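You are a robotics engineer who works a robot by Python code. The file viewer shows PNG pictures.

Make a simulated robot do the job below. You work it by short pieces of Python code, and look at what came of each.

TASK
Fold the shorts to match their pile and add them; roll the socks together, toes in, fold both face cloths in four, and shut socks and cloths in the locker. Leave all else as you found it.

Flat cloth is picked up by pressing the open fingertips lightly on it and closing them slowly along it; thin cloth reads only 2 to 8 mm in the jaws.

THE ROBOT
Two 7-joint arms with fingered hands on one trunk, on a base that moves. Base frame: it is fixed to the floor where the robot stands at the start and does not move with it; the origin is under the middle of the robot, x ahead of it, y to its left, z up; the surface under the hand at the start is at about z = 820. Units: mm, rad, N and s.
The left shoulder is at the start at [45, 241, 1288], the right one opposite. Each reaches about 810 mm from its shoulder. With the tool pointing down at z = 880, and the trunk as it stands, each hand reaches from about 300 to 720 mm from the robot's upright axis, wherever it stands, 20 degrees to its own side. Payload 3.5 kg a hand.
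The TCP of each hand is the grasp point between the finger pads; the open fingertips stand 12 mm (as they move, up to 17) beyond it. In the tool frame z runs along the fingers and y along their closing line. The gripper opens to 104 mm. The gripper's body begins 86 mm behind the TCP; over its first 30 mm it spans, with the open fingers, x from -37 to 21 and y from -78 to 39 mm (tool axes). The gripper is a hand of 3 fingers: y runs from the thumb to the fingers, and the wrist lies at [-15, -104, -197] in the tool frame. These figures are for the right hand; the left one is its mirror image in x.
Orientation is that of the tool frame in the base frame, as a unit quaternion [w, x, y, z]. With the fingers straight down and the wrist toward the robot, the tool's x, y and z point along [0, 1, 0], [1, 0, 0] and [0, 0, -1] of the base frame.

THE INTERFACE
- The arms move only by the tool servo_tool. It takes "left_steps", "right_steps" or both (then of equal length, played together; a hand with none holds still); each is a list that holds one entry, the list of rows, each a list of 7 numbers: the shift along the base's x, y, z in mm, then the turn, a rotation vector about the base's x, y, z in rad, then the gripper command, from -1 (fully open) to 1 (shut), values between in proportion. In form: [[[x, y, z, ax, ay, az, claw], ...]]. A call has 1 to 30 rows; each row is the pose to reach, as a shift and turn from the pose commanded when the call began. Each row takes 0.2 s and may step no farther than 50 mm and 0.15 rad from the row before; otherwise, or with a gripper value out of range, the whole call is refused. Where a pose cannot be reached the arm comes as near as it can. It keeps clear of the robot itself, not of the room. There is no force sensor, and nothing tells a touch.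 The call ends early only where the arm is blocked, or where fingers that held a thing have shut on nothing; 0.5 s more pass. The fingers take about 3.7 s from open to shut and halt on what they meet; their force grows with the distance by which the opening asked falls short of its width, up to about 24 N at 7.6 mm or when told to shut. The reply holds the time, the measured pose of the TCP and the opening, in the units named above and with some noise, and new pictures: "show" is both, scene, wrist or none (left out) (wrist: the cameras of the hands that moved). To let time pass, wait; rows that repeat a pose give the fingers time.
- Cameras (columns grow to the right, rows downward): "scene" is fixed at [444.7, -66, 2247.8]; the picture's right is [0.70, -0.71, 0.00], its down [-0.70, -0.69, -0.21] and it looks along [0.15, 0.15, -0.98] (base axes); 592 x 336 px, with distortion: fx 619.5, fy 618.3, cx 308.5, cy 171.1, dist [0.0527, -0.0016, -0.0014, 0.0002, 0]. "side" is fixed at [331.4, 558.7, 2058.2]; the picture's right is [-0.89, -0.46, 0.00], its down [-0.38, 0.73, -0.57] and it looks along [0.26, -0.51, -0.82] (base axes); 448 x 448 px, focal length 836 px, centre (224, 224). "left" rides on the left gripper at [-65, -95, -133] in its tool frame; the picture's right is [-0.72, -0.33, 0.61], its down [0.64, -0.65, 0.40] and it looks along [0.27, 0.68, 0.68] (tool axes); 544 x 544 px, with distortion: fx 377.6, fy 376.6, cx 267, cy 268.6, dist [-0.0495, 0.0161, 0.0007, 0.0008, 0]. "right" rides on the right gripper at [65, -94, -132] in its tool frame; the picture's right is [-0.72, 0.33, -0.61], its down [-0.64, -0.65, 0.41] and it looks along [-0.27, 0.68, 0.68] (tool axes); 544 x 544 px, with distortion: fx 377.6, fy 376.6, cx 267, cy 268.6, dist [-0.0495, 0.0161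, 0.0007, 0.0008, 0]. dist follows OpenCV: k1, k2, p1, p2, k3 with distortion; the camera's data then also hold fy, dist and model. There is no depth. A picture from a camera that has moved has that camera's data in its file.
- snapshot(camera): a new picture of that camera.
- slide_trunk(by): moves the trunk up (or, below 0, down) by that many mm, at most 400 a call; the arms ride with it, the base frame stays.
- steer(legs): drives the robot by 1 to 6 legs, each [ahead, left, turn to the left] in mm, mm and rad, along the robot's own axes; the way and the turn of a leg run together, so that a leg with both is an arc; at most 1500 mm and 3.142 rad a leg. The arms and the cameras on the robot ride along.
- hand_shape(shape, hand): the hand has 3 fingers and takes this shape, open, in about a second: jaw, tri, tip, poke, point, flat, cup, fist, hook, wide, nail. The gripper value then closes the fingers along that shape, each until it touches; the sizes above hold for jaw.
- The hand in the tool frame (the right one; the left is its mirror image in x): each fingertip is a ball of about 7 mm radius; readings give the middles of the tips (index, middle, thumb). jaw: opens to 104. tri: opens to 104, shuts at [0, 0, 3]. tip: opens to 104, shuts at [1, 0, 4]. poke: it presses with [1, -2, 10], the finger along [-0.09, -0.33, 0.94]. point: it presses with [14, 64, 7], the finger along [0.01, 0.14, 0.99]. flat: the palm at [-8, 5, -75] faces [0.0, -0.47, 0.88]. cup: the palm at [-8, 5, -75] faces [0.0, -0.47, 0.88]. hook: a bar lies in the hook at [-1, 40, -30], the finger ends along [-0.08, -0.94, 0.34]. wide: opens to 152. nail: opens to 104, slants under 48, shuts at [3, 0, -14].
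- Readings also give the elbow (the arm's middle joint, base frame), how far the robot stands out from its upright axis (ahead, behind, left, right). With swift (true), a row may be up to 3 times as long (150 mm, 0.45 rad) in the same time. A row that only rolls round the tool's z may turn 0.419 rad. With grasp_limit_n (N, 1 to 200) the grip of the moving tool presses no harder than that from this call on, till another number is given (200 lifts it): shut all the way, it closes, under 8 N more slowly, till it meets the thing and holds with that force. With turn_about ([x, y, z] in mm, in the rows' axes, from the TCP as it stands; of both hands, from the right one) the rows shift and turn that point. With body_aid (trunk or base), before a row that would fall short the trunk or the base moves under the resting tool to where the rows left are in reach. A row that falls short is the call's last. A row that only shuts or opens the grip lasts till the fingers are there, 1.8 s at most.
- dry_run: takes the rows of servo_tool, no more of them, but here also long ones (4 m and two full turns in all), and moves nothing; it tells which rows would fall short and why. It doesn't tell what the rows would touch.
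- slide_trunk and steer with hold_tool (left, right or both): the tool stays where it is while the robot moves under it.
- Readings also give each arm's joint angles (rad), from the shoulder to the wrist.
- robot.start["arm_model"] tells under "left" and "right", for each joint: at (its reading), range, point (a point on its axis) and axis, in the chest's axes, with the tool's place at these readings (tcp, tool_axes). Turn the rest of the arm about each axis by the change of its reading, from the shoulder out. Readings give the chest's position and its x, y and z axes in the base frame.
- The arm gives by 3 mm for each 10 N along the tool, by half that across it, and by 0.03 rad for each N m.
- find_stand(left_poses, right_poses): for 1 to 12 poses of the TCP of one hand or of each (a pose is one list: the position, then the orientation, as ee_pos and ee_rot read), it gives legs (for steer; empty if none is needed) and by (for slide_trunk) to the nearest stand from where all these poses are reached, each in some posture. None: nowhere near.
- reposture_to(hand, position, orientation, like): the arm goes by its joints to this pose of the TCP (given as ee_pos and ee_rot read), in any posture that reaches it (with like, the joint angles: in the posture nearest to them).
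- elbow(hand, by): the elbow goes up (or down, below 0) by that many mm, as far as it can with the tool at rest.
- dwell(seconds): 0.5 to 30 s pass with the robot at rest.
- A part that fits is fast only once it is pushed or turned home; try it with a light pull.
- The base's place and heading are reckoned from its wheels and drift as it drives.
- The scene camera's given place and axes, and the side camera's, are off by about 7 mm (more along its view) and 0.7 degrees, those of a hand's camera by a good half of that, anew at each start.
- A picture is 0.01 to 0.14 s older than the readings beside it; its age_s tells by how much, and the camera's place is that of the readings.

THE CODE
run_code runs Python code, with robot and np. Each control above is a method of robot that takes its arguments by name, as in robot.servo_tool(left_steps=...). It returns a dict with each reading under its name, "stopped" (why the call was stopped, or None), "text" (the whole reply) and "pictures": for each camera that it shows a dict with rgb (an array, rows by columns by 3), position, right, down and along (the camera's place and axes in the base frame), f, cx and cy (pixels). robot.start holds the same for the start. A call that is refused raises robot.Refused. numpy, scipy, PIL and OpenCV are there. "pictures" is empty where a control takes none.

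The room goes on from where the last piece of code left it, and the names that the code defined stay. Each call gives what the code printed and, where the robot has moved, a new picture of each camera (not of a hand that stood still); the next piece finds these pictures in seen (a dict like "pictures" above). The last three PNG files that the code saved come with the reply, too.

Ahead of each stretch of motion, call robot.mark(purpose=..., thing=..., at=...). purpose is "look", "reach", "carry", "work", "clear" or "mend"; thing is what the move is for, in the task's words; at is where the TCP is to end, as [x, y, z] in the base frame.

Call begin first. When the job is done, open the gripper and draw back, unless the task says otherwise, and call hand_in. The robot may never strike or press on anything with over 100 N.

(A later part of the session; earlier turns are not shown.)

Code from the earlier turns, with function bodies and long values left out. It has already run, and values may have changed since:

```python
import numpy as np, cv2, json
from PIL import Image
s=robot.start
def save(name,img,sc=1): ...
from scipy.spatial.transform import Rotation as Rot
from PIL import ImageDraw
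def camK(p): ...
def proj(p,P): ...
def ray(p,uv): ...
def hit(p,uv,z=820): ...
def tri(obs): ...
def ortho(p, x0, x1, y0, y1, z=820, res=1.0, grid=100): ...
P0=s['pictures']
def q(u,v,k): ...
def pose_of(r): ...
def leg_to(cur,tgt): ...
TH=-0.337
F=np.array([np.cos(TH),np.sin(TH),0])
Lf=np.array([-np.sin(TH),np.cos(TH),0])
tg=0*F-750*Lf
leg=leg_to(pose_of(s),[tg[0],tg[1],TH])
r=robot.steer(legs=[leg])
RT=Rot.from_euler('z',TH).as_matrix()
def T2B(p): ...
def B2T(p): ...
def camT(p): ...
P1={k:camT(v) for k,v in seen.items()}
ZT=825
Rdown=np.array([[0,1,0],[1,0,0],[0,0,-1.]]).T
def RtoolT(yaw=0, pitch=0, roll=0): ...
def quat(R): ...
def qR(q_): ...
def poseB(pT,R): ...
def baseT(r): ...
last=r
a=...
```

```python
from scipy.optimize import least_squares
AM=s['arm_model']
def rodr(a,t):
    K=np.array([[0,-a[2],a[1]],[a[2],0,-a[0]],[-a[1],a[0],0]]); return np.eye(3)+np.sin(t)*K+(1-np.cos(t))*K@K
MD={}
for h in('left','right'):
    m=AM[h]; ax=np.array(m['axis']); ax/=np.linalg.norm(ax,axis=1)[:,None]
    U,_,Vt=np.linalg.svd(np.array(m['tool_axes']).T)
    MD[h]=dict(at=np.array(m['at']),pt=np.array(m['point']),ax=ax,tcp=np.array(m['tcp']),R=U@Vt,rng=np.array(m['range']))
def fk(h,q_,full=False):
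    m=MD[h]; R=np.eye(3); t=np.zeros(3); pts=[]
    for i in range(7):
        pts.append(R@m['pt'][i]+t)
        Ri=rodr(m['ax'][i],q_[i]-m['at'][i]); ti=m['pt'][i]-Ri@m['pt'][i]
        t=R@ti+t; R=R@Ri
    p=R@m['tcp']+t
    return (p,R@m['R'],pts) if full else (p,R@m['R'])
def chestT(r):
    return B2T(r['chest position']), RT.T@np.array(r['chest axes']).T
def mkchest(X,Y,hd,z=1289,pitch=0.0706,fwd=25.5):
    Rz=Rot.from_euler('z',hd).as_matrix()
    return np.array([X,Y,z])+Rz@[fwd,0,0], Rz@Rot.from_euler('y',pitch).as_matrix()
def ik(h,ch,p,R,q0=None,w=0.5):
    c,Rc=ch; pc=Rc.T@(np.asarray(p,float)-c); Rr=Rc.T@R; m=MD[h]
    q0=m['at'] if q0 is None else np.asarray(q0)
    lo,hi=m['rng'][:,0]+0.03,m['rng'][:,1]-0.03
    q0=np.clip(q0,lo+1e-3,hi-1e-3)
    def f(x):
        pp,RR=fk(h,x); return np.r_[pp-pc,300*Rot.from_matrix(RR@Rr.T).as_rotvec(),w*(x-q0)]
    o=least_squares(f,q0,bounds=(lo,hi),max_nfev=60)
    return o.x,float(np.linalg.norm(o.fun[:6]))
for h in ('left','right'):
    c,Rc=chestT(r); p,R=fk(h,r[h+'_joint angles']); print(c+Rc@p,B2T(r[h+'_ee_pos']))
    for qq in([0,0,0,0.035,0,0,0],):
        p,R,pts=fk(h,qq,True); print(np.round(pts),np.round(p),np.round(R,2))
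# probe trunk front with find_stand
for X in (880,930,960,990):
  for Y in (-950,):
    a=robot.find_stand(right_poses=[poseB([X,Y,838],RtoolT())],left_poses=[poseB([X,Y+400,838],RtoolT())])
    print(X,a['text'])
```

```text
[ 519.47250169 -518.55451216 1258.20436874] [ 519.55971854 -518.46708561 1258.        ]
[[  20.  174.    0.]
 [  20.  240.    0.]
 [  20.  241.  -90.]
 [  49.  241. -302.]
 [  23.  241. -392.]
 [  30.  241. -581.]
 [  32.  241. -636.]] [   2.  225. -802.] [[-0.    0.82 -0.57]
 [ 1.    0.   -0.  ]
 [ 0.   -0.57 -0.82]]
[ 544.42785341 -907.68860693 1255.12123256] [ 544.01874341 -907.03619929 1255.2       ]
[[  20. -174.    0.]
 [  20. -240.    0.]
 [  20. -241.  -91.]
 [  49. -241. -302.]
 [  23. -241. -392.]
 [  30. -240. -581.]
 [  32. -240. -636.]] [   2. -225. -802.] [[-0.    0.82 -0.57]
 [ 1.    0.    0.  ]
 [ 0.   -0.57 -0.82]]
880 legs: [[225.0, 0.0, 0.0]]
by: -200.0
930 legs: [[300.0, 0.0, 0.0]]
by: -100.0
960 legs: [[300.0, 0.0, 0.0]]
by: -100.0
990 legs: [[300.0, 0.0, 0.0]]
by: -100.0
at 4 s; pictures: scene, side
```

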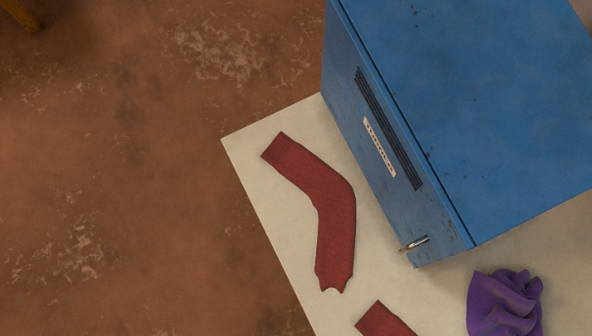

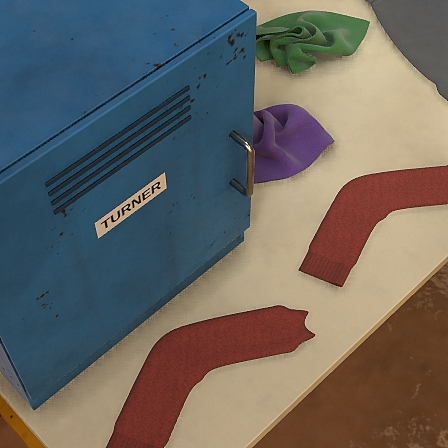

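```python
for X in (1010,1030,1060,1090,1120):
    a=robot.find_stand(right_poses=[poseB([X,-950,838],RtoolT())],left_poses=[poseB([X,-550,838],RtoolT())])
    print(X,a['text'])
for X in (1060,1120,1180):
    a=robot.find_stand(right_poses=[poseB([X,-950,1000],RtoolT(0,30))],left_poses=[poseB([X,-550,1000],RtoolT(0,30))])
    print('p',X,a['text'])
save('a.png',seen['side']['rgb'][0:224,224:448],5)
save('b.png',P1['right']['rgb'][300:544,200:444],4.5)
```

```text
1010 legs: None
by: None
1030 legs: None
by: None
1060 legs: None
by: None
1090 legs: None
by: None
1120 legs: None
by: None
p 1060 legs: [[300.0, 0.0, 0.0]]
by: -100.0
p 1120 legs: None
by: None
p 1180 legs: None
by: None
at 4 s; pictures: scene, side, a.png, b.png
```

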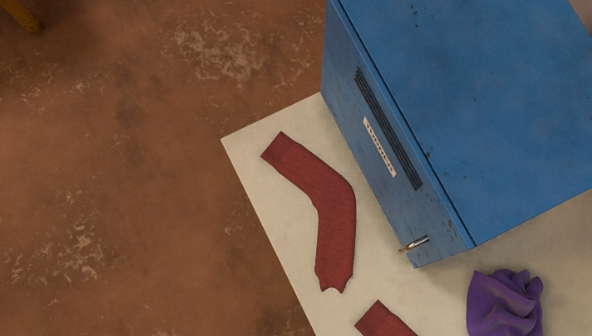

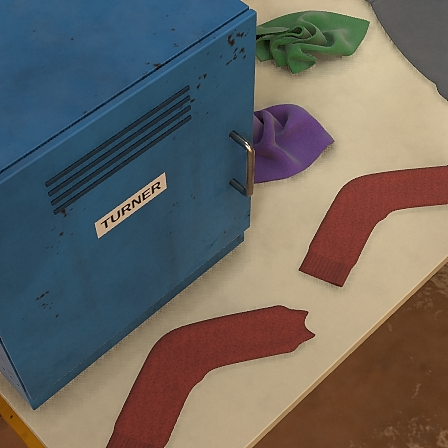

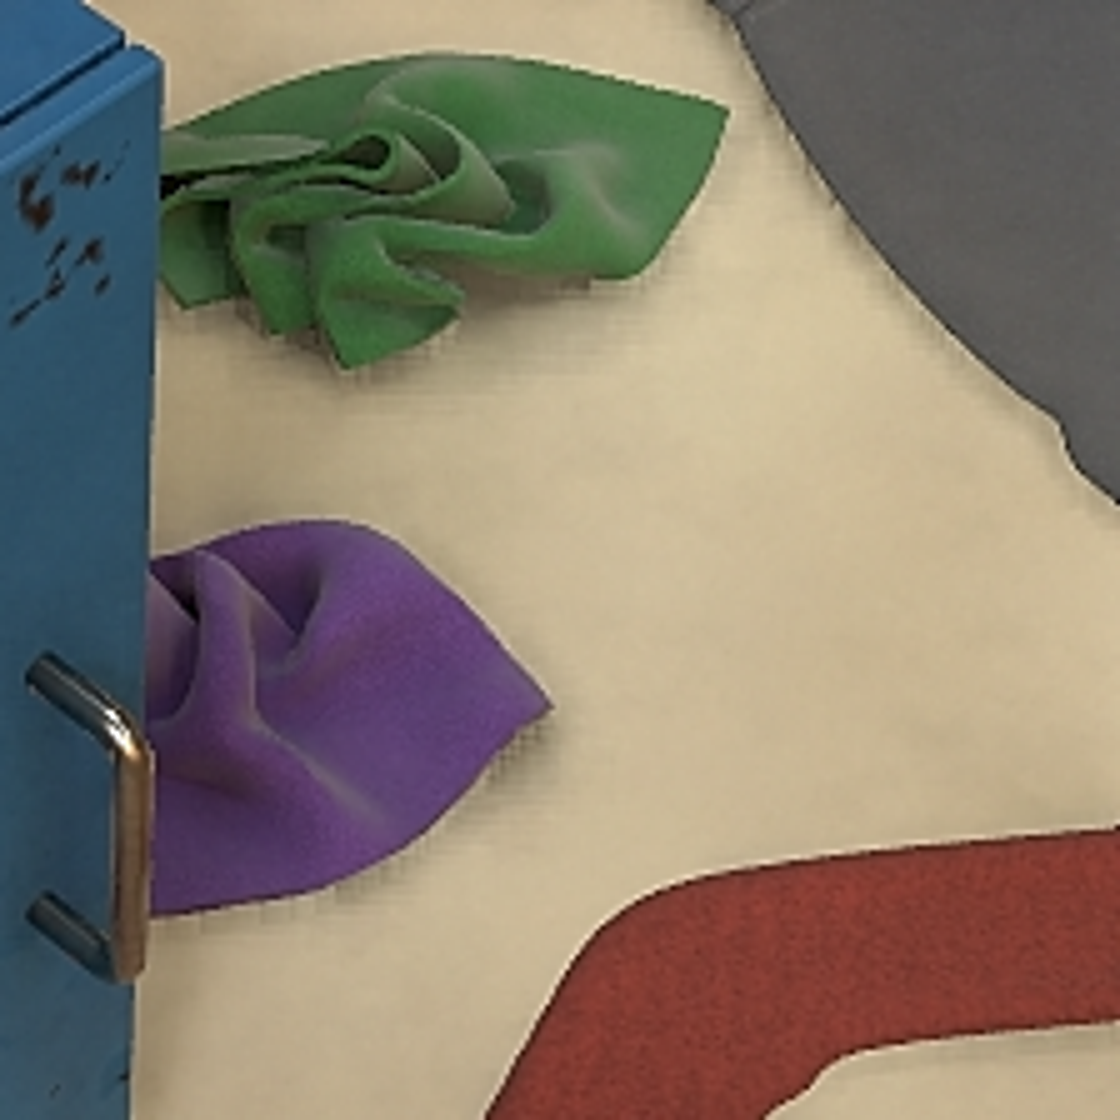

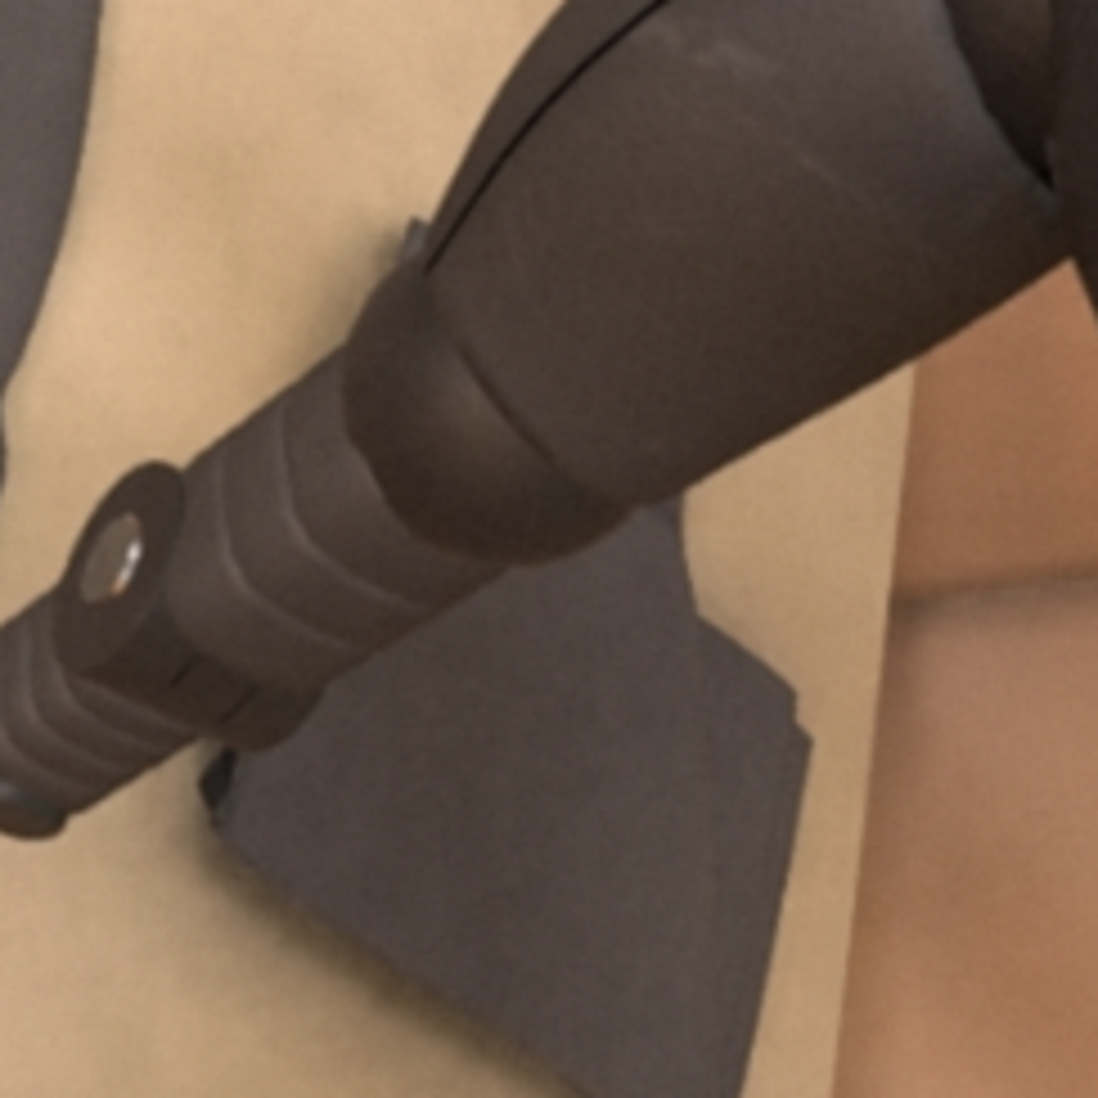

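```python
from scipy.interpolate import PchipInterpolator, CubicSpline
from scipy.spatial.transform import Slerp
HS=('left','right')
CMD={}; LOG=[]; PICS=[]
def meas(r,h): return B2T(r[h+'_ee_pos']), RT.T@qR(r[h+'_ee_rot'])
def sync(r,hands=HS):
    for h in hands:
        p,R=meas(r,h); g=CMD[h][2] if h in CMD else -1.0
        CMD[h]=[p,R,g]
def G(gap): return float(np.clip(1-gap/52.0,-1,1))
def ypr(R):
    a=Rot.from_matrix(R@Rdown.T).as_euler('ZYX',degrees=True); return np.array([a[0],-a[1],a[2]])
def report(r):
    if r.get('stopped'): print('STOPPED:',r['stopped'])
    for h in HS:
        p,R=meas(r,h)
        print(h[0].upper(),np.round(p,1),'ypr',np.round(ypr(R),1),'err',np.round(p-CMD[h][0],1),'gap',r[h+'_finger_gap'],'q',np.round(r[h+'_joint angles'],2),'elb',np.round(B2T(r[h+'_elbow'])))
    print('t',r['t'],'base',np.round(baseT(r),3),'chest',np.round(chestT(r)[0],1))
def torows(h,poses):
    p0,R0,g0=CMD[h]; rows=[]
    for p,R,g in poses:
        d=T2B(np.asarray(p,float)-p0); w=T2B(Rot.from_matrix(R@R0.T).as_rotvec())
        rows.append([float(v) for v in d]+[float(v) for v in w]+[float(np.clip(g,-1,1))])
    return rows
def play(left=None,right=None,dry=False,quiet=False,**kw):
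    global last
    tr={h:v for h,v in(('left',left),('right',right)) if v is not None}
    n=max(len(v) for v in tr.values())
    for h in tr: tr[h]=list(tr[h])+[tr[h][-1]]*(n-len(tr[h]))
    if dry:
        idx=list(range(n)) if n<=30 else list(np.linspace(0,n-1,30).round().astype(int))
        a=robot.dry_run(**{h+'_steps':[torows(h,[tr[h][i] for i in idx])] for h in tr}); print(n,a['text']); return a
    k=int(np.ceil(n/30)); cuts=np.linspace(0,n,k+1).round().astype(int)
    for a,b in zip(cuts[:-1],cuts[1:]):
        r=robot.servo_tool(**{h+'_steps':[torows(h,tr[h][a:b])] for h in tr},**kw)
        last=r; LOG.append(r)
        for h in tr: CMD[h]=[np.array(tr[h][b-1][0],float),tr[h][b-1][1],tr[h][b-1][2]]
        if r.get('stopped'):
            print(r['text']); report(r); sync(r,list(tr)); raise RuntimeError('stopped: '+str(r['stopped']))
    if not quiet: report(r)
    return r
def ease(n,a=0.25):
    t=(np.arange(n)+0.5)/n; m=max(a,1e-6)
    v=np.minimum(1,np.minimum(t/m,(1-t)/m)); v=0.25+0.75*v
    return np.cumsum(v)/v.sum()
def curve(h,wps,start=None):
    # returns f(s), s in 0..1, and its length in rows at full speed
    st=start or CMD[h]; W=[(np.array(st[0],float),st[1],st[2])]
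    for w in wps:
        p,R,g=(list(w)+[None,None])[:3]
        W.append((W[-1][0] if p is None else np.array(p,float),W[-1][1] if R is None else R,W[-1][2] if g is None else g))
    d=[max(np.linalg.norm(b[0]-a[0])/50,Rot.from_matrix(b[1]@a[1].T).magnitude()/0.15,1e-3) for a,b in zip(W[:-1],W[1:])]
    S=np.r_[0,np.cumsum(d)]; Ltot=S[-1]; S=S/Ltot
    fp=PchipInterpolator(S,np.array([w[0] for w in W])); fr=Slerp(S,Rot.from_matrix(np.array([w[1] for w in W]))); gs=[w[2] for w in W]
    def f(s_):
        s_=float(np.clip(s_,0,1)); return (fp(s_),fr(s_).as_matrix(),float(np.interp(s_,S,gs)))
    return f,Ltot
def okrows(st,poses,fr=1.0):
    pp,RR=st[0],st[1]
    for p,R,g in poses:
        if np.linalg.norm(p-pp)>49*fr or Rot.from_matrix(R@RR.T).magnitude()>0.146*max(fr,0.8): return False
        pp,RR=p,R
    return True
def plan(left=None,right=None,speed=0.95,nmin=1,start={}):
    fs={h:curve(h,w,start.get(h)) for h,w in(('left',left),('right',right)) if w is not None}
    n=max(nmin,int(max(v[1] for v in fs.values())))
    while True:
        out={h:[fs[h][0](x) for x in ease(n)] for h in fs}
        if all(okrows(start.get(h) or CMD[h],out[h],speed) for h in fs): return out
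        n+=1
def go(left=None,right=None,speed=0.95,nmin=1,**kw):
    return play(**plan(left,right,speed,nmin),**kw)
def mark(purpose,thing,atT): robot.mark(purpose=purpose,thing=thing,at=[round(float(v),1) for v in T2B(atT)])
def snap(c):
    a=robot.snapshot(camera=c); p=camT(a['pictures'][c]); p['name']=c
    if c in HS: p['tool']=meas(last,c)
    PICS.append(p); return p
def camAt(h,p,R):
    sg=1 if h=='right' else -1
    c=dict(P0['right']); c['position']=np.array(p)+R@[65*sg,-94,-132]
    c['right']=R@[-0.72,0.33*sg,-0.61*sg]; c['down']=R@[-0.64*sg,-0.65,0.41]; c['along']=R@[-0.27*sg,0.68,0.68]; return c
sync(last)
for c in HS:
    p=dict(P1[c]); p['name']=c; p['tool']=meas(last,c); PICS.append(p)
pile=np.array([[600,-1170,825],[600,-1480,825],[880,-1480,880],[880,-1170,880]])
tp=np.array([560,-1130,1200]); tR=RtoolT(-42)
print(proj(camAt('right',tp,tR),pile))
go(right=[(tp,tR)],dry=True)
```

```text
[[ 98.60752296 391.15473597]
 [280.33586596 361.94500446]
 [262.29031057 210.51751198]
 [ 92.41491901 179.78984418]]
7 every row is in reach
right fingertips at the last pose, as now bent (base frame): [[187.0, -1300.0, 1197.0], [173.0, -1309.0, 1196.0], [126.0, -1201.0, 1198.0]]
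at 4 s; pictures: scene, side
```

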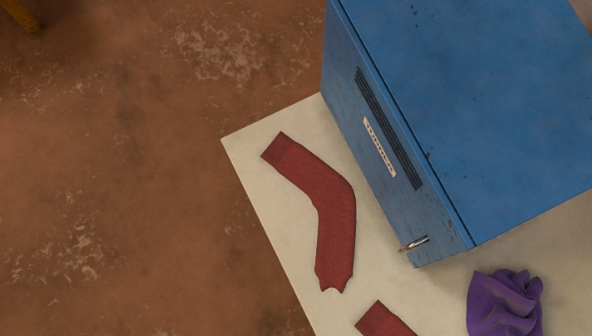

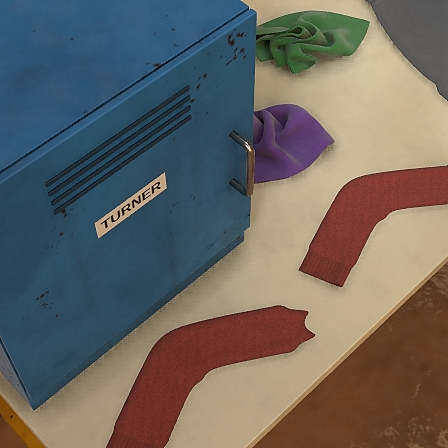

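```python
tp=np.array([560,-1150,1170]); tR=RtoolT(-45)
mark('look','pile of shorts',tp)
go(right=[(tp,tR)])
p=snap('right')
save('a.png',p['rgb'],2)
save('b.png',ortho(p,400,1100,-1600,-900,z=860,res=0.7,grid=50))
```

```text
L [ 519.  -520.  1258.4] ypr [ 0.8 -0.   0. ] err [-0.5 -1.6  0.4] gap 103.7 q [ 1.72  0.78 -1.1   1.79  1.2  -1.7   0.89] elb [ 271. -310. 1318.]
R [  559.1 -1152.2  1169.7] ypr [-45.    0.1   0.1] err [-0.9 -2.2 -0.3] gap 103.7 q [ 1.58  0.98 -1.23  1.6   0.9  -1.71  1.26] elb [  241. -1221.  1286.]
t 6.3 base [ 6.36000e-01 -7.50929e+02  1.50000e-02] chest [  25.  -747.9 1288.7]
at 6 s; pictures: scene, right, side, a.png, b.png
```

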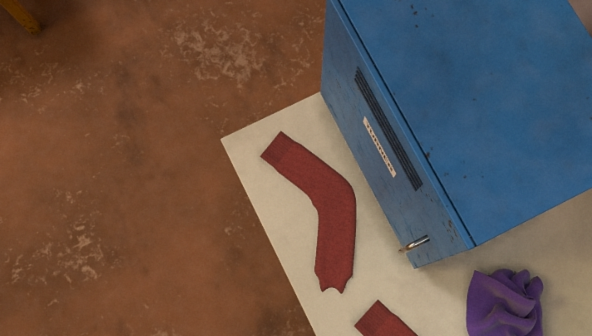

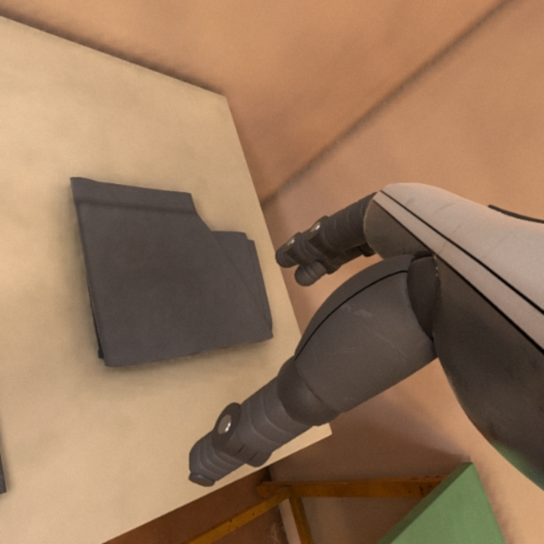

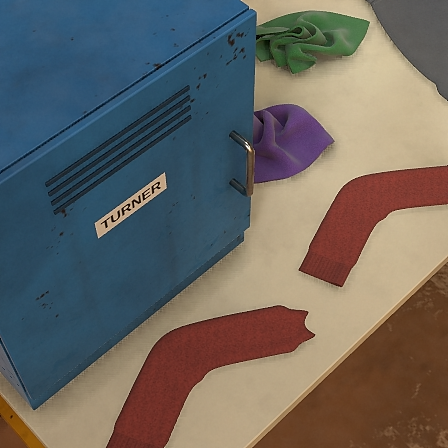

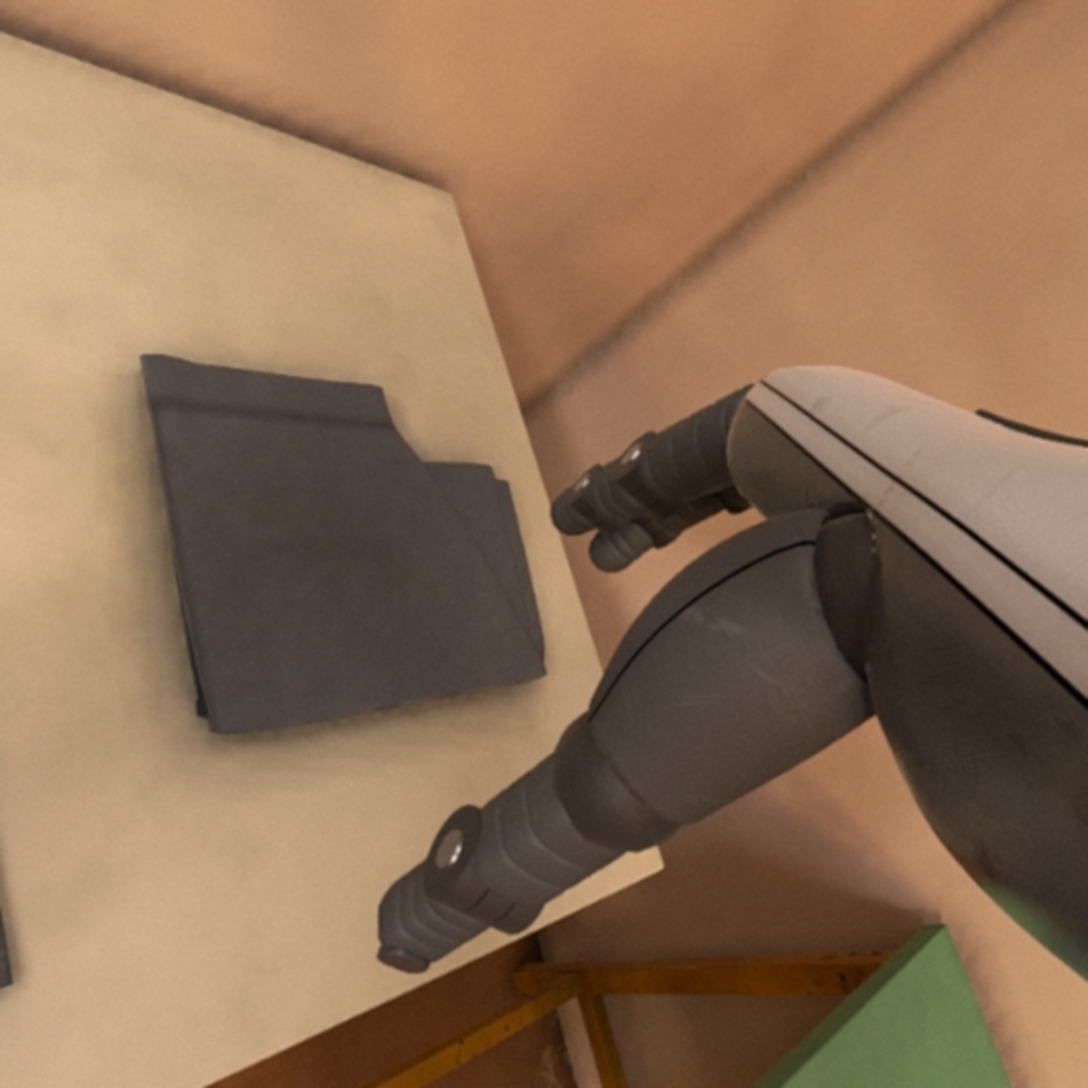

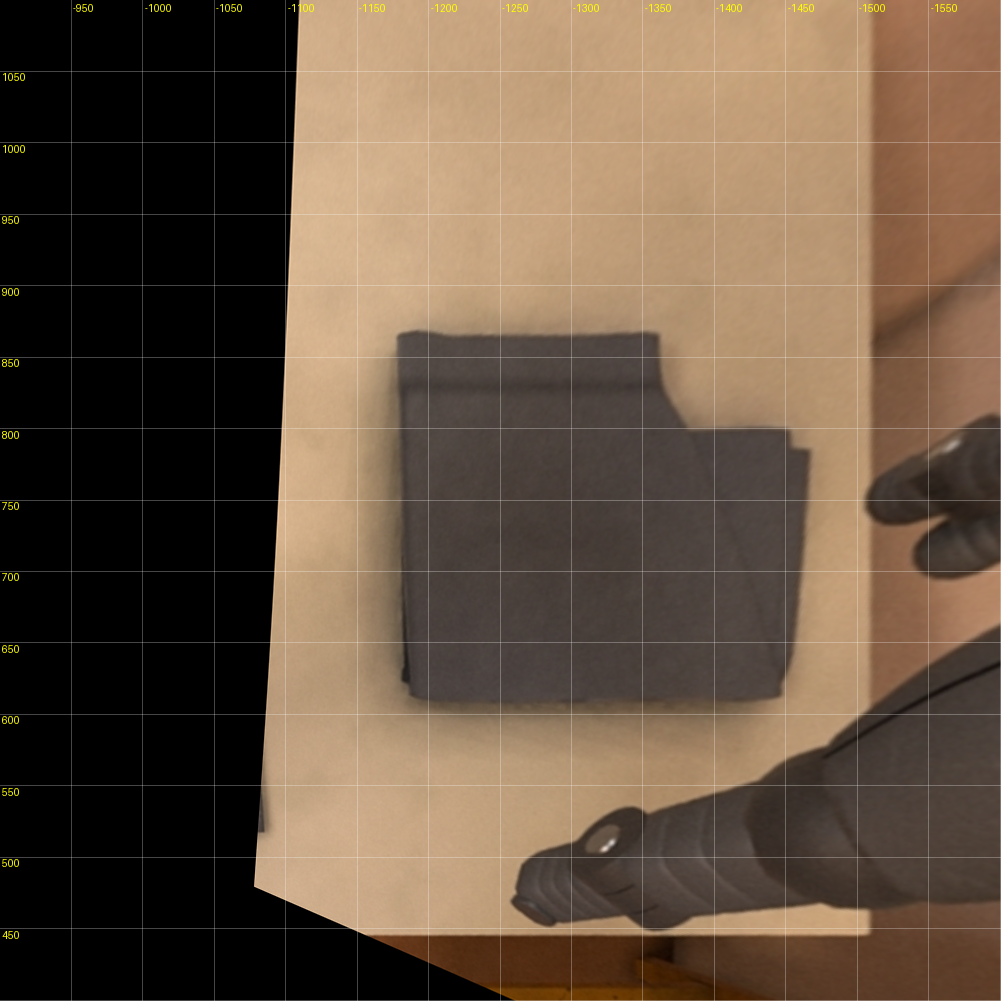

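```python
def avgsnap(c,n=6):
    ps=[snap(c) for _ in range(n)]
    for _ in range(n-1): PICS.pop()
    p=PICS[-1]; p['rgb']=np.mean([x['rgb'].astype(np.float32) for x in ps],0).round().astype(np.uint8)
    for k in('position','right','down','along'): p[k]=np.mean([x[k] for x in ps],0)
    return p
def stretch(im,lo=1,hi=99):
    im=im.astype(np.float32); a,b=np.percentile(im,lo),np.percentile(im,hi); return np.clip((im-a)/(b-a)*255,0,255)
def zoom(name,p,u0,v0,u1,v1,k=5,hi=None,lo=0,tick=20):
    im=p['rgb'][v0:v1,u0:u1].astype(np.float32)
    if hi: im=np.clip((im-lo)/(hi-lo)*255,0,255)
    I=Image.fromarray(im.astype(np.uint8)).resize((int((u1-u0)*k),int((v1-v0)*k)),Image.BICUBIC); D=ImageDraw.Draw(I,'RGBA')
    for u in range(int(np.ceil(u0/tick)*tick),u1,tick):
        x=(u-u0+0.5)*k; D.line([(x,0),(x,I.height)],fill=(255,255,255,45)); D.text((x+2,2),str(u),fill=(255,255,0))
    for v in range(int(np.ceil(v0/tick)*tick),v1,tick):
        y=(v-v0+0.5)*k; D.line([(0,y),(I.width,y)],fill=(255,255,255,45)); D.text((2,y+2),str(v),fill=(255,255,0))
    I.save(name)
pp=avgsnap('right',8)
zoom('a.png',pp,55,160,290,385,5,hi=120,lo=20)
pr=P1['right']
for nm,a,b in[('hemcorner',(379.5,463),(254.3,240)),('hem2',(376.5,453),(246,232.5)),('nearleft',(248.5,484),(106,365.5)),('waistleft',(292,348),(70.5,177.5)),('tableR',None,None)]:
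    if a: print(nm,tri([(pr,a),(pp,b)]))
print('shorts hem R',tri([(pr,(155.5,520.5)),(pp,(5,492))]))
for z in (815,820,825,830,835):
    print(z,hit(pr,(403,385),z),hit(pr,(388,540),z),hit(pp,(226.5,96),z),hit(pp,(331,434),z))
```

```text
hemcorner (array([  833.93098248, -1546.20971415,   779.87376272]), [3.4, 3.4])
hem2 (array([  847.47955397, -1525.79956663,   784.46540805]), [2.9, 2.9])
nearleft (array([  619.70923134, -1194.83310104,   836.08146698]), [2.6, 2.6])
waistleft (array([  898.04461159, -1192.0096173 ,   818.27968226]), [1.3, 1.3])
shorts hem R (array([  518.39630712, -1086.71262547,   820.3299697 ]), [2.9, 2.9])
815 [ 1046.72514376 -1552.74687388   815.        ] [  686.0451166  -1560.52626883   815.        ] [ 1194.31445554 -1562.48383225   815.        ] [  436.30788517 -1553.83693834   815.        ]
820 [ 1041.50738972 -1546.55245946   820.        ] [  683.9763064  -1554.26393582   820.        ] [ 1187.57652538 -1557.11617326   820.        ] [  437.35236333 -1548.55805649   820.        ]
825 [ 1036.28963568 -1540.35804503   825.        ] [  681.9074962 -1548.0016028   825.       ] [ 1180.83859522 -1551.74851426   825.        ] [  438.39684149 -1543.27917464   825.        ]
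830 [ 1031.07188165 -1534.16363061   830.        ] [  679.838686   -1541.73926979   830.        ] [ 1174.10066506 -1546.38085526   830.        ] [  439.44131965 -1538.00029279   830.        ]
835 [ 1025.85412761 -1527.96921618   835.        ] [  677.7698758  -1535.47693678   835.        ] [ 1167.3627349  -1541.01319627   835.        ] [  440.48579781 -1532.72141094   835.        ]
at 6 s; pictures: a.png
```

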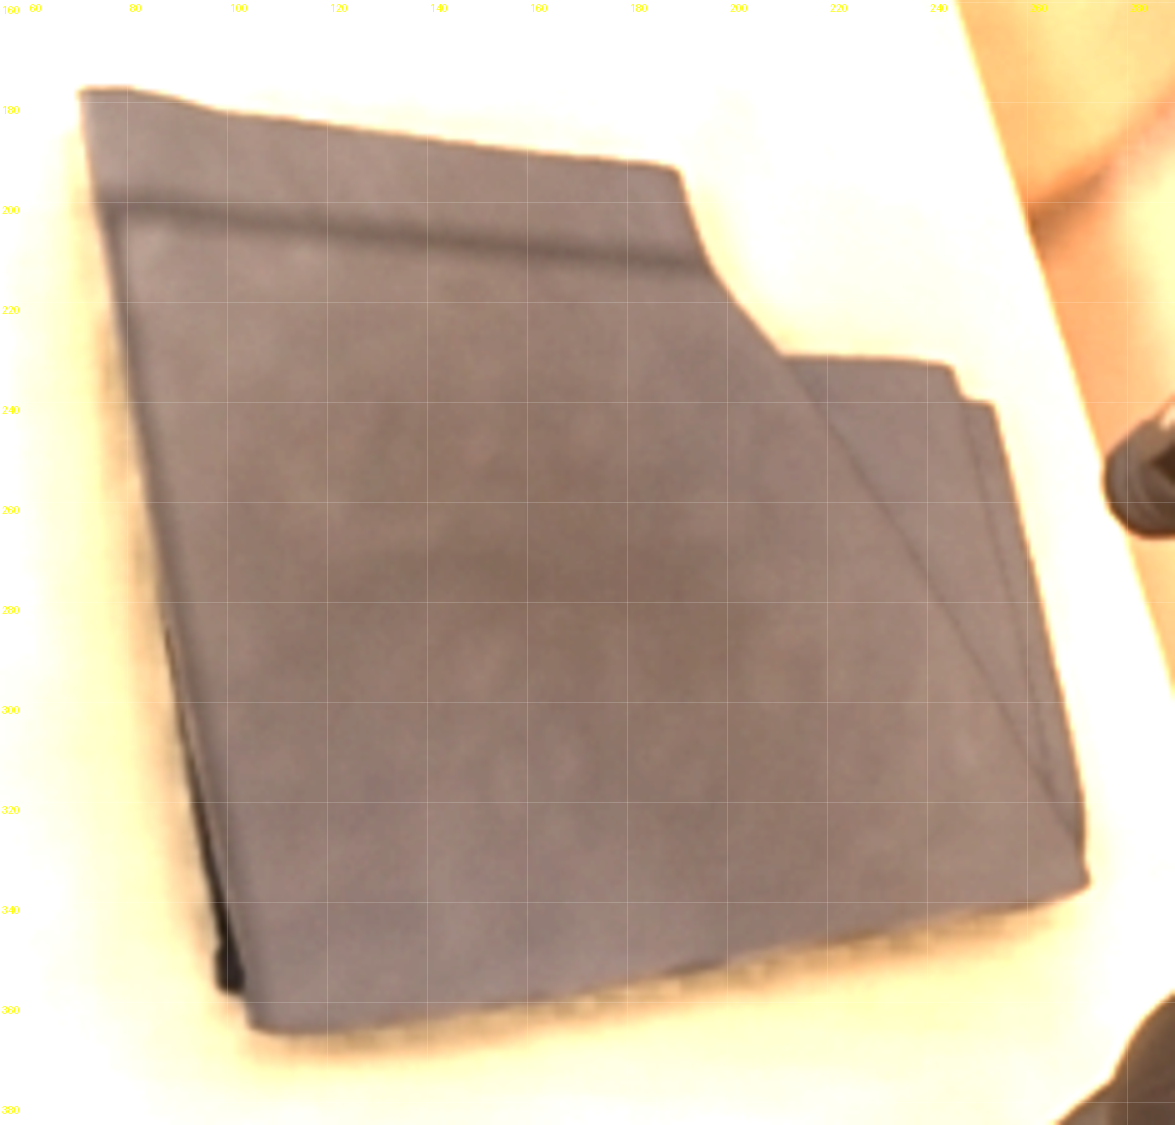

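```python
def margin(h,q_): 
    r_=MD[h]['rng']; return float(np.min(np.minimum(q_-r_[:,0],r_[:,1]-q_)))
def chk(h,ch,p,R,q0=None):
    q_,e=ik(h,ch,p,R,q0); _,_,pts=fk(h,q_,True)
    return q_,f"{h[0]} e={e:.0f} m={margin(h,q_):.2f} q={np.round(q_,2)} elb={np.round(pts[3])} wr={np.round(pts[5])}"
for X,Y,hd in[(280,-620,10),(280,-650,20),(270,-700,25),(260,-700,30)]:
    ch=mkchest(X,Y,np.radians(hd),z=1189)
    print('start',X,Y,hd)
    print('  ',chk('left',ch,[535,-480,836],RtoolT(-65))[1])
    print('  ',chk('right',ch,[965,-600,836],RtoolT(60))[1])
    ch=mkchest(X,Y-330,np.radians(hd),z=1189)
    print('  ',chk('left',ch,[535,-1060,845],RtoolT(-65))[1])
    print('  ',chk('right',ch,[965,-940,845],RtoolT(60))[1])
```

```text
start 280 -620 10
   l e=0 m=0.13 q=[ 1.06  0.95 -1.61  2.38  0.84 -0.83  0.21] elb=[193. 470. -97.] wr=[ 248.  198. -139.]
   r e=14 m=0.16 q=[ 1.35  0.   -1.25  0.2   1.71 -0.86 -0.92] elb=[ 316. -214.  -59.] wr=[ 590. -189. -113.]
   l e=0 m=0.42 q=[ 1.11  0.02 -1.7   1.98  0.62 -1.16  0.73] elb=[ 289.  219. -137.] wr=[ 204.  -48. -133.]
   r e=10 m=0.16 q=[ 1.36  0.02 -1.25  0.2   1.72 -0.88 -0.93] elb=[ 317. -219.  -54.] wr=[ 592. -199. -104.]
start 280 -650 20
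   l e=0 m=0.28 q=[ 1.09  0.84 -1.55  2.23  1.1  -0.84 -0.1 ] elb=[ 217.  446. -103.] wr=[ 289.  178. -136.]
   r e=0 m=0.63 q=[ 1.21  0.32 -1.05  0.66  1.37 -0.89 -0.57] elb=[ 300. -313.  -91.] wr=[ 575. -266. -115.]
   l e=0 m=0.39 q=[ 1.12 -0.01 -1.71  1.95  0.72 -1.09  0.56] elb=[ 290.  209. -134.] wr=[ 203.  -57. -133.]
   r e=0 m=0.70 q=[ 1.21  0.37 -1.06  0.74  1.37 -0.91 -0.54] elb=[ 296. -327.  -90.] wr=[ 571. -275. -107.]
start 270 -700 25
   l e=0 m=0.43 q=[ 1.03  0.83 -1.41  2.08  1.33 -0.91 -0.44] elb=[ 215.  445. -111.] wr=[ 333.  192. -133.]
   r e=0 m=0.55 q=[ 1.23  0.31 -1.05  0.58  1.35 -0.86 -0.54] elb=[ 303. -307.  -85.] wr=[ 579. -275. -115.]
   l e=0 m=0.48 q=[ 1.14  0.08 -1.68  1.97  0.82 -1.03  0.39] elb=[ 293.  237. -130.] wr=[ 227.  -35. -131.]
   r e=0 m=0.64 q=[ 1.23  0.36 -1.06  0.68  1.35 -0.88 -0.49] elb=[ 298. -324.  -85.] wr=[ 574. -284. -106.]
start 260 -700 30
   l e=0 m=0.55 q=[ 1.03  0.68 -1.36  1.96  1.37 -0.99 -0.52] elb=[ 239.  409. -125.] wr=[ 357.  156. -131.]
   r e=0 m=0.71 q=[ 1.19  0.48 -1.06  0.74  1.36 -0.86 -0.45] elb=[ 284. -357.  -92.] wr=[ 562. -331. -116.]
   l e=0 m=0.40 q=[ 1.14  0.   -1.67  1.87  0.91 -1.    0.27] elb=[ 293.  212. -128.] wr=[ 232.  -61. -131.]
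   r e=0 m=0.77 q=[ 1.19  0.53 -1.07  0.81  1.36 -0.88 -0.42] elb=[ 279. -370.  -90.] wr=[ 556. -340. -108.]
at 6 s; pictures: none, as the robot has not moved
```

```python
def drive(X,Y,hd_deg,**kw):
    global last
    cur=pose_of(last); b=T2B([X,Y,0]); leg=leg_to(cur,[b[0],b[1],TH+np.radians(hd_deg)])
    r=robot.steer(legs=[leg],**kw); last=r; LOG.append(r); sync(r); print('leg',np.round(leg,3)); report(r); return r
def trunk(by,**kw):
    global last
    r=robot.slide_trunk(by=by,**kw); last=r; LOG.append(r); sync(r); report(r); print(r['chest axes'],r['trunk travel left (down, up)'],r['stands out']); return r
mark('reach','shorts',[965,-600,900])
trunk(-100)
drive(265,-680,24)
```

```text
L [ 518.4 -519.9 1159.9] ypr [ 0.8 -0.2 -0. ] err [0. 0. 0.] gap 103.7 q [ 1.55  0.68 -0.72  1.89  1.04 -1.96  0.83] elb [ 312. -329. 1166.]
R [  558.9 -1151.3  1071.5] ypr [-45.    0.1   0.2] err [0. 0. 0.] gap 103.7 q [ 1.25  0.87 -0.61  1.72  0.62 -1.97  1.08] elb [  272. -1206.  1115.]
t 8.1 base [ 6.36000e-01 -7.50929e+02  1.50000e-02] chest [  50.1 -747.7 1188.4]
[[0.9381, -0.3162, -0.1415], [0.3194, 0.9476, 0.0], [0.134, -0.0452, 0.9899]] [-283.0, 471.0] [610.0, 240.0, 490.0, 540.0]
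leg [275.302  12.449   0.404]
L [ 643.4 -260.7 1158. ] ypr [24.3 -0.2  0. ] err [0. 0. 0.] gap 103.7 q [ 1.54  0.68 -0.72  1.89  1.04 -1.96  0.84] elb [ 377. -169. 1165.]
R [ 932.7 -823.2 1070. ] ypr [-21.5   0.    0.1] err [0. 0. 0.] gap 103.7 q [ 1.25  0.87 -0.62  1.72  0.62 -1.96  1.08] elb [ 691. -988. 1114.]
t 10.4 base [ 2.59970e+02 -6.78186e+02  4.23000e-01] chest [ 305.  -656.2 1188.2]
at 10 s; pictures: scene, right, left, side
```

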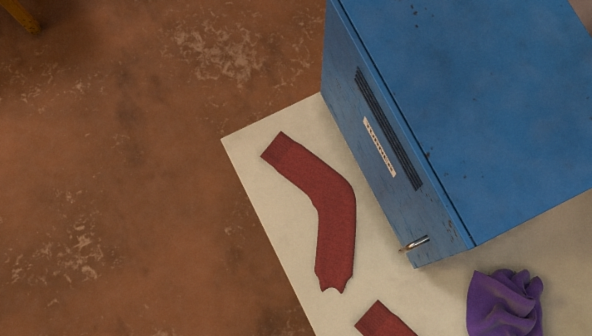

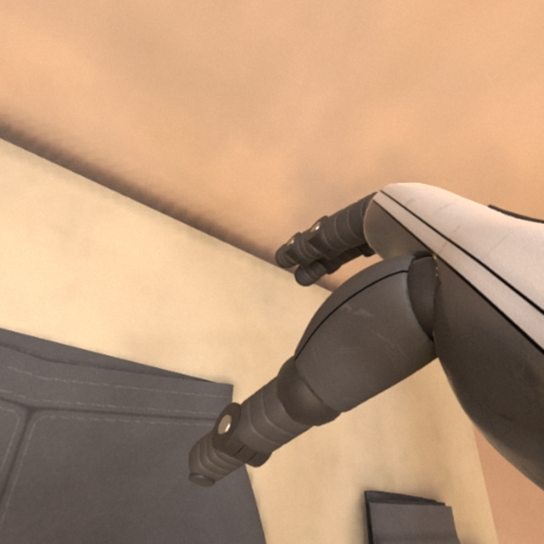

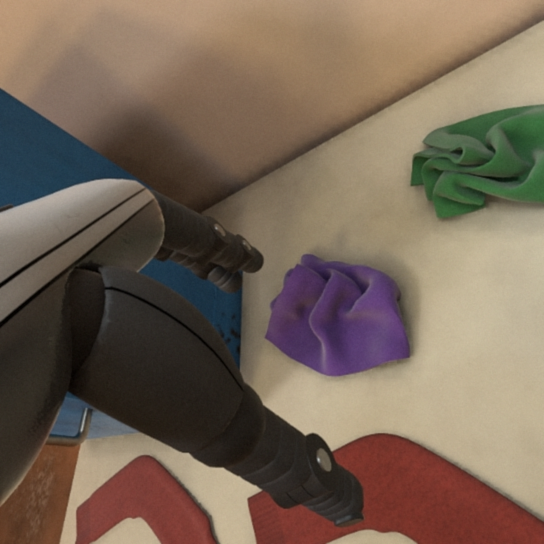

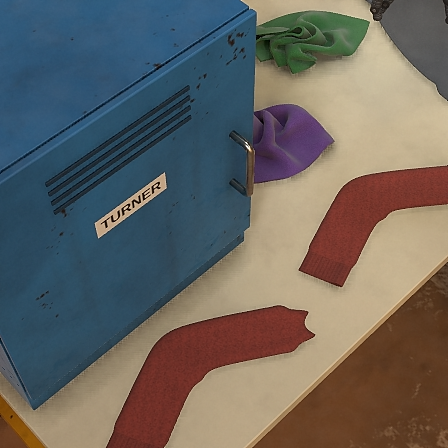

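```python
r2=avgsnap('right',6); l2=avgsnap('left',4)
zoom('a.png',r2,340,470,480,544,8,hi=170)
zoom('b.png',r2,0,310,300,544,4,hi=170)
save('c.png',ortho(r2,750,1250,-1600,-700,z=823,res=0.8,grid=50))
```

```text
at 10 s; pictures: a.png, b.png, c.png
```

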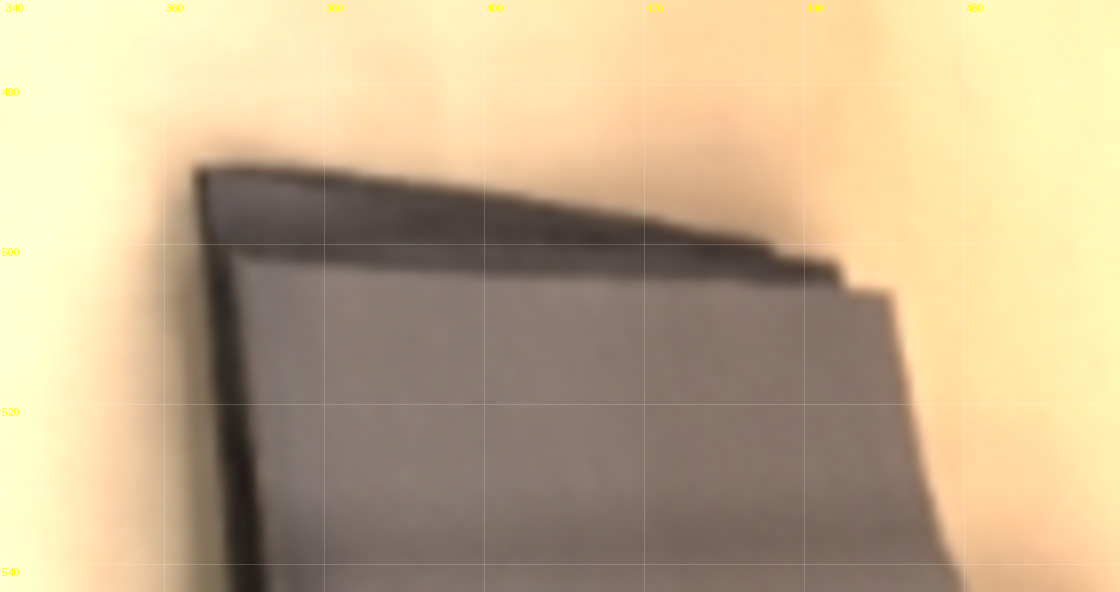

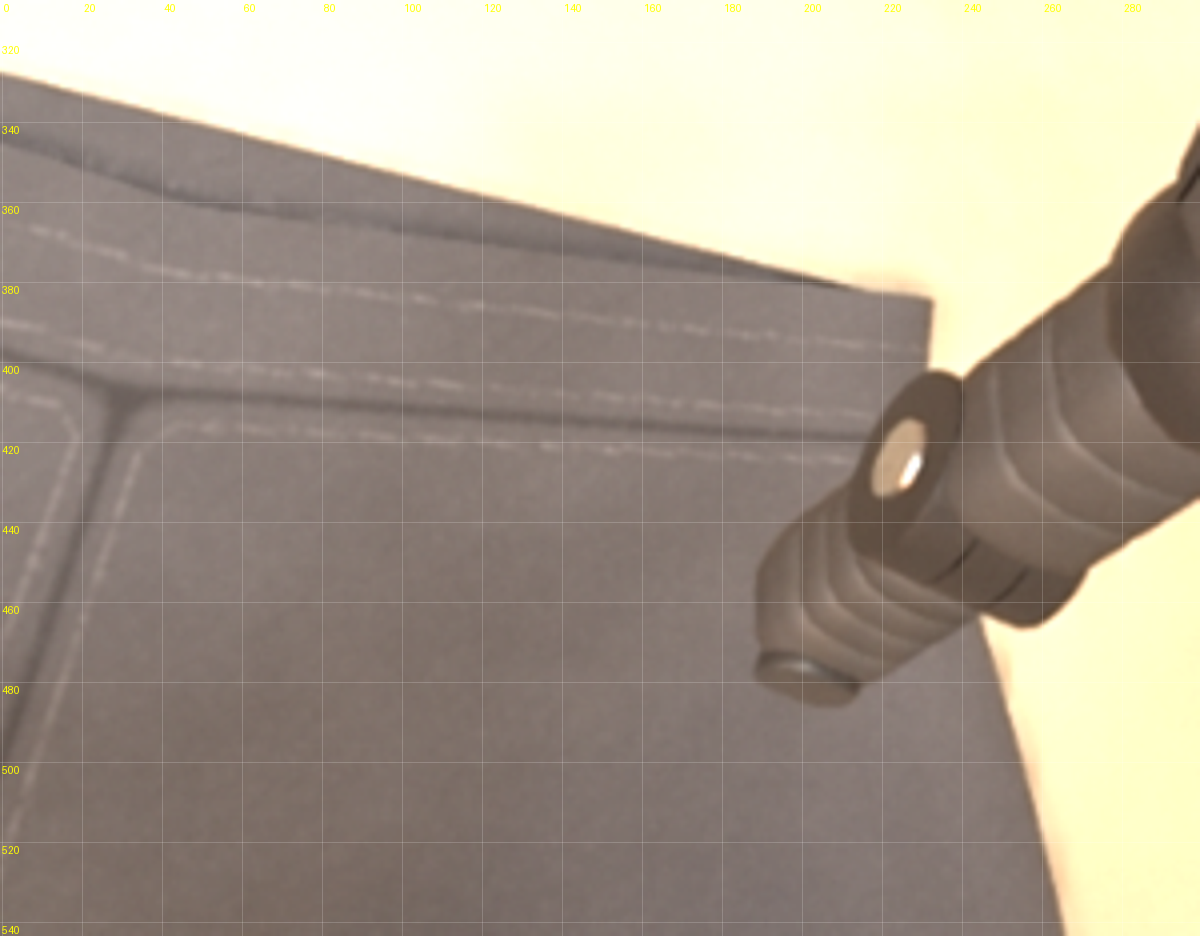

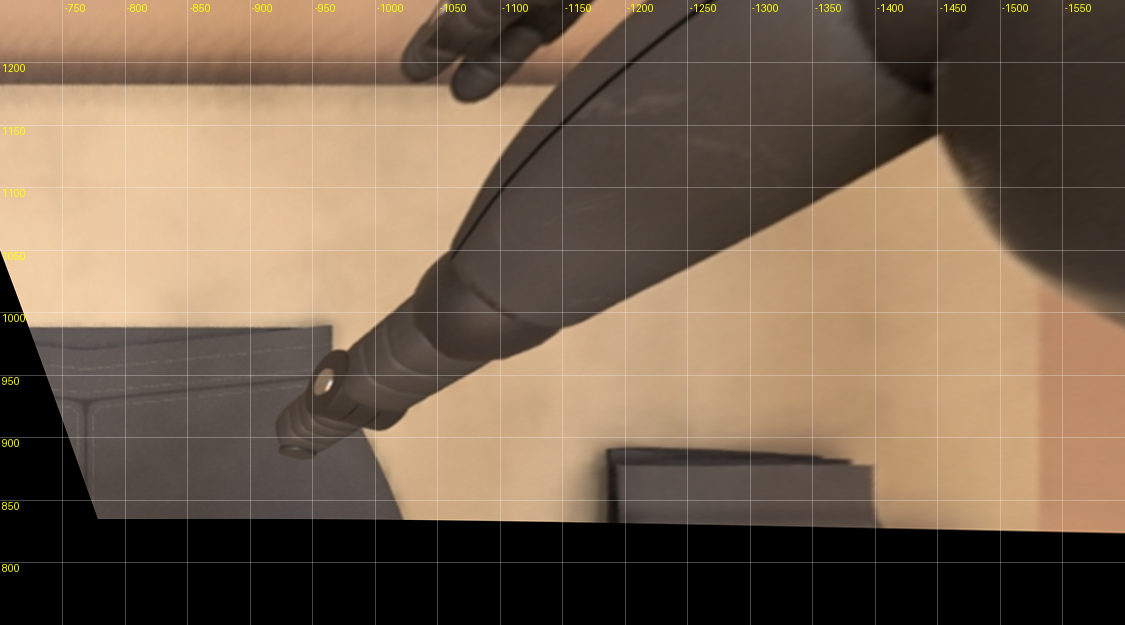

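```python
print('pile TR',tri([(r2,(451,506)),(pp,(190.5,193.5))]))
print('pile TL dark',tri([(r2,(364,490.5)),(pp,(70.5,177.5))]))
print('pile TL light',tri([(r2,(369,501.5)),(pp,(70.5,177.5))]))
print('waist R',tri([(r2,(232.5,384)),(pr,(231,245))]))
print('fly',tri([(r2,(31,410)),(pr,(138,198))]),tri([(r2,(31,410)),(P1['left'],(447,151))]))
zoom('a.png',pr,50,90,250,290,5,hi=220)
zoom('b.png',P1['left'],330,40,544,240,5,hi=220)
zoom('c.png',snap('side'),340,0,448,108,8)
```

```text
pile TR (array([  879.1912977 , -1374.24908111,   838.87730962]), [2.4, 2.4])
pile TL dark (array([  892.52262516, -1189.94898918,   820.97821368]), [1.7, 1.7])
pile TL light (array([  880.64337159, -1184.46801469,   834.31098163]), [3.6, 3.6])
waist R (array([ 987.6011264 , -958.85230059,  834.59977153]), [1.3, 1.3])
fly (array([ 926.72736569, -767.78490935,  826.88193037]), [0.3, 0.3]) (array([ 928.53629813, -770.32803868,  814.31551146]), [0.9, 0.9])
at 10 s; pictures: a.png, b.png, c.png
```

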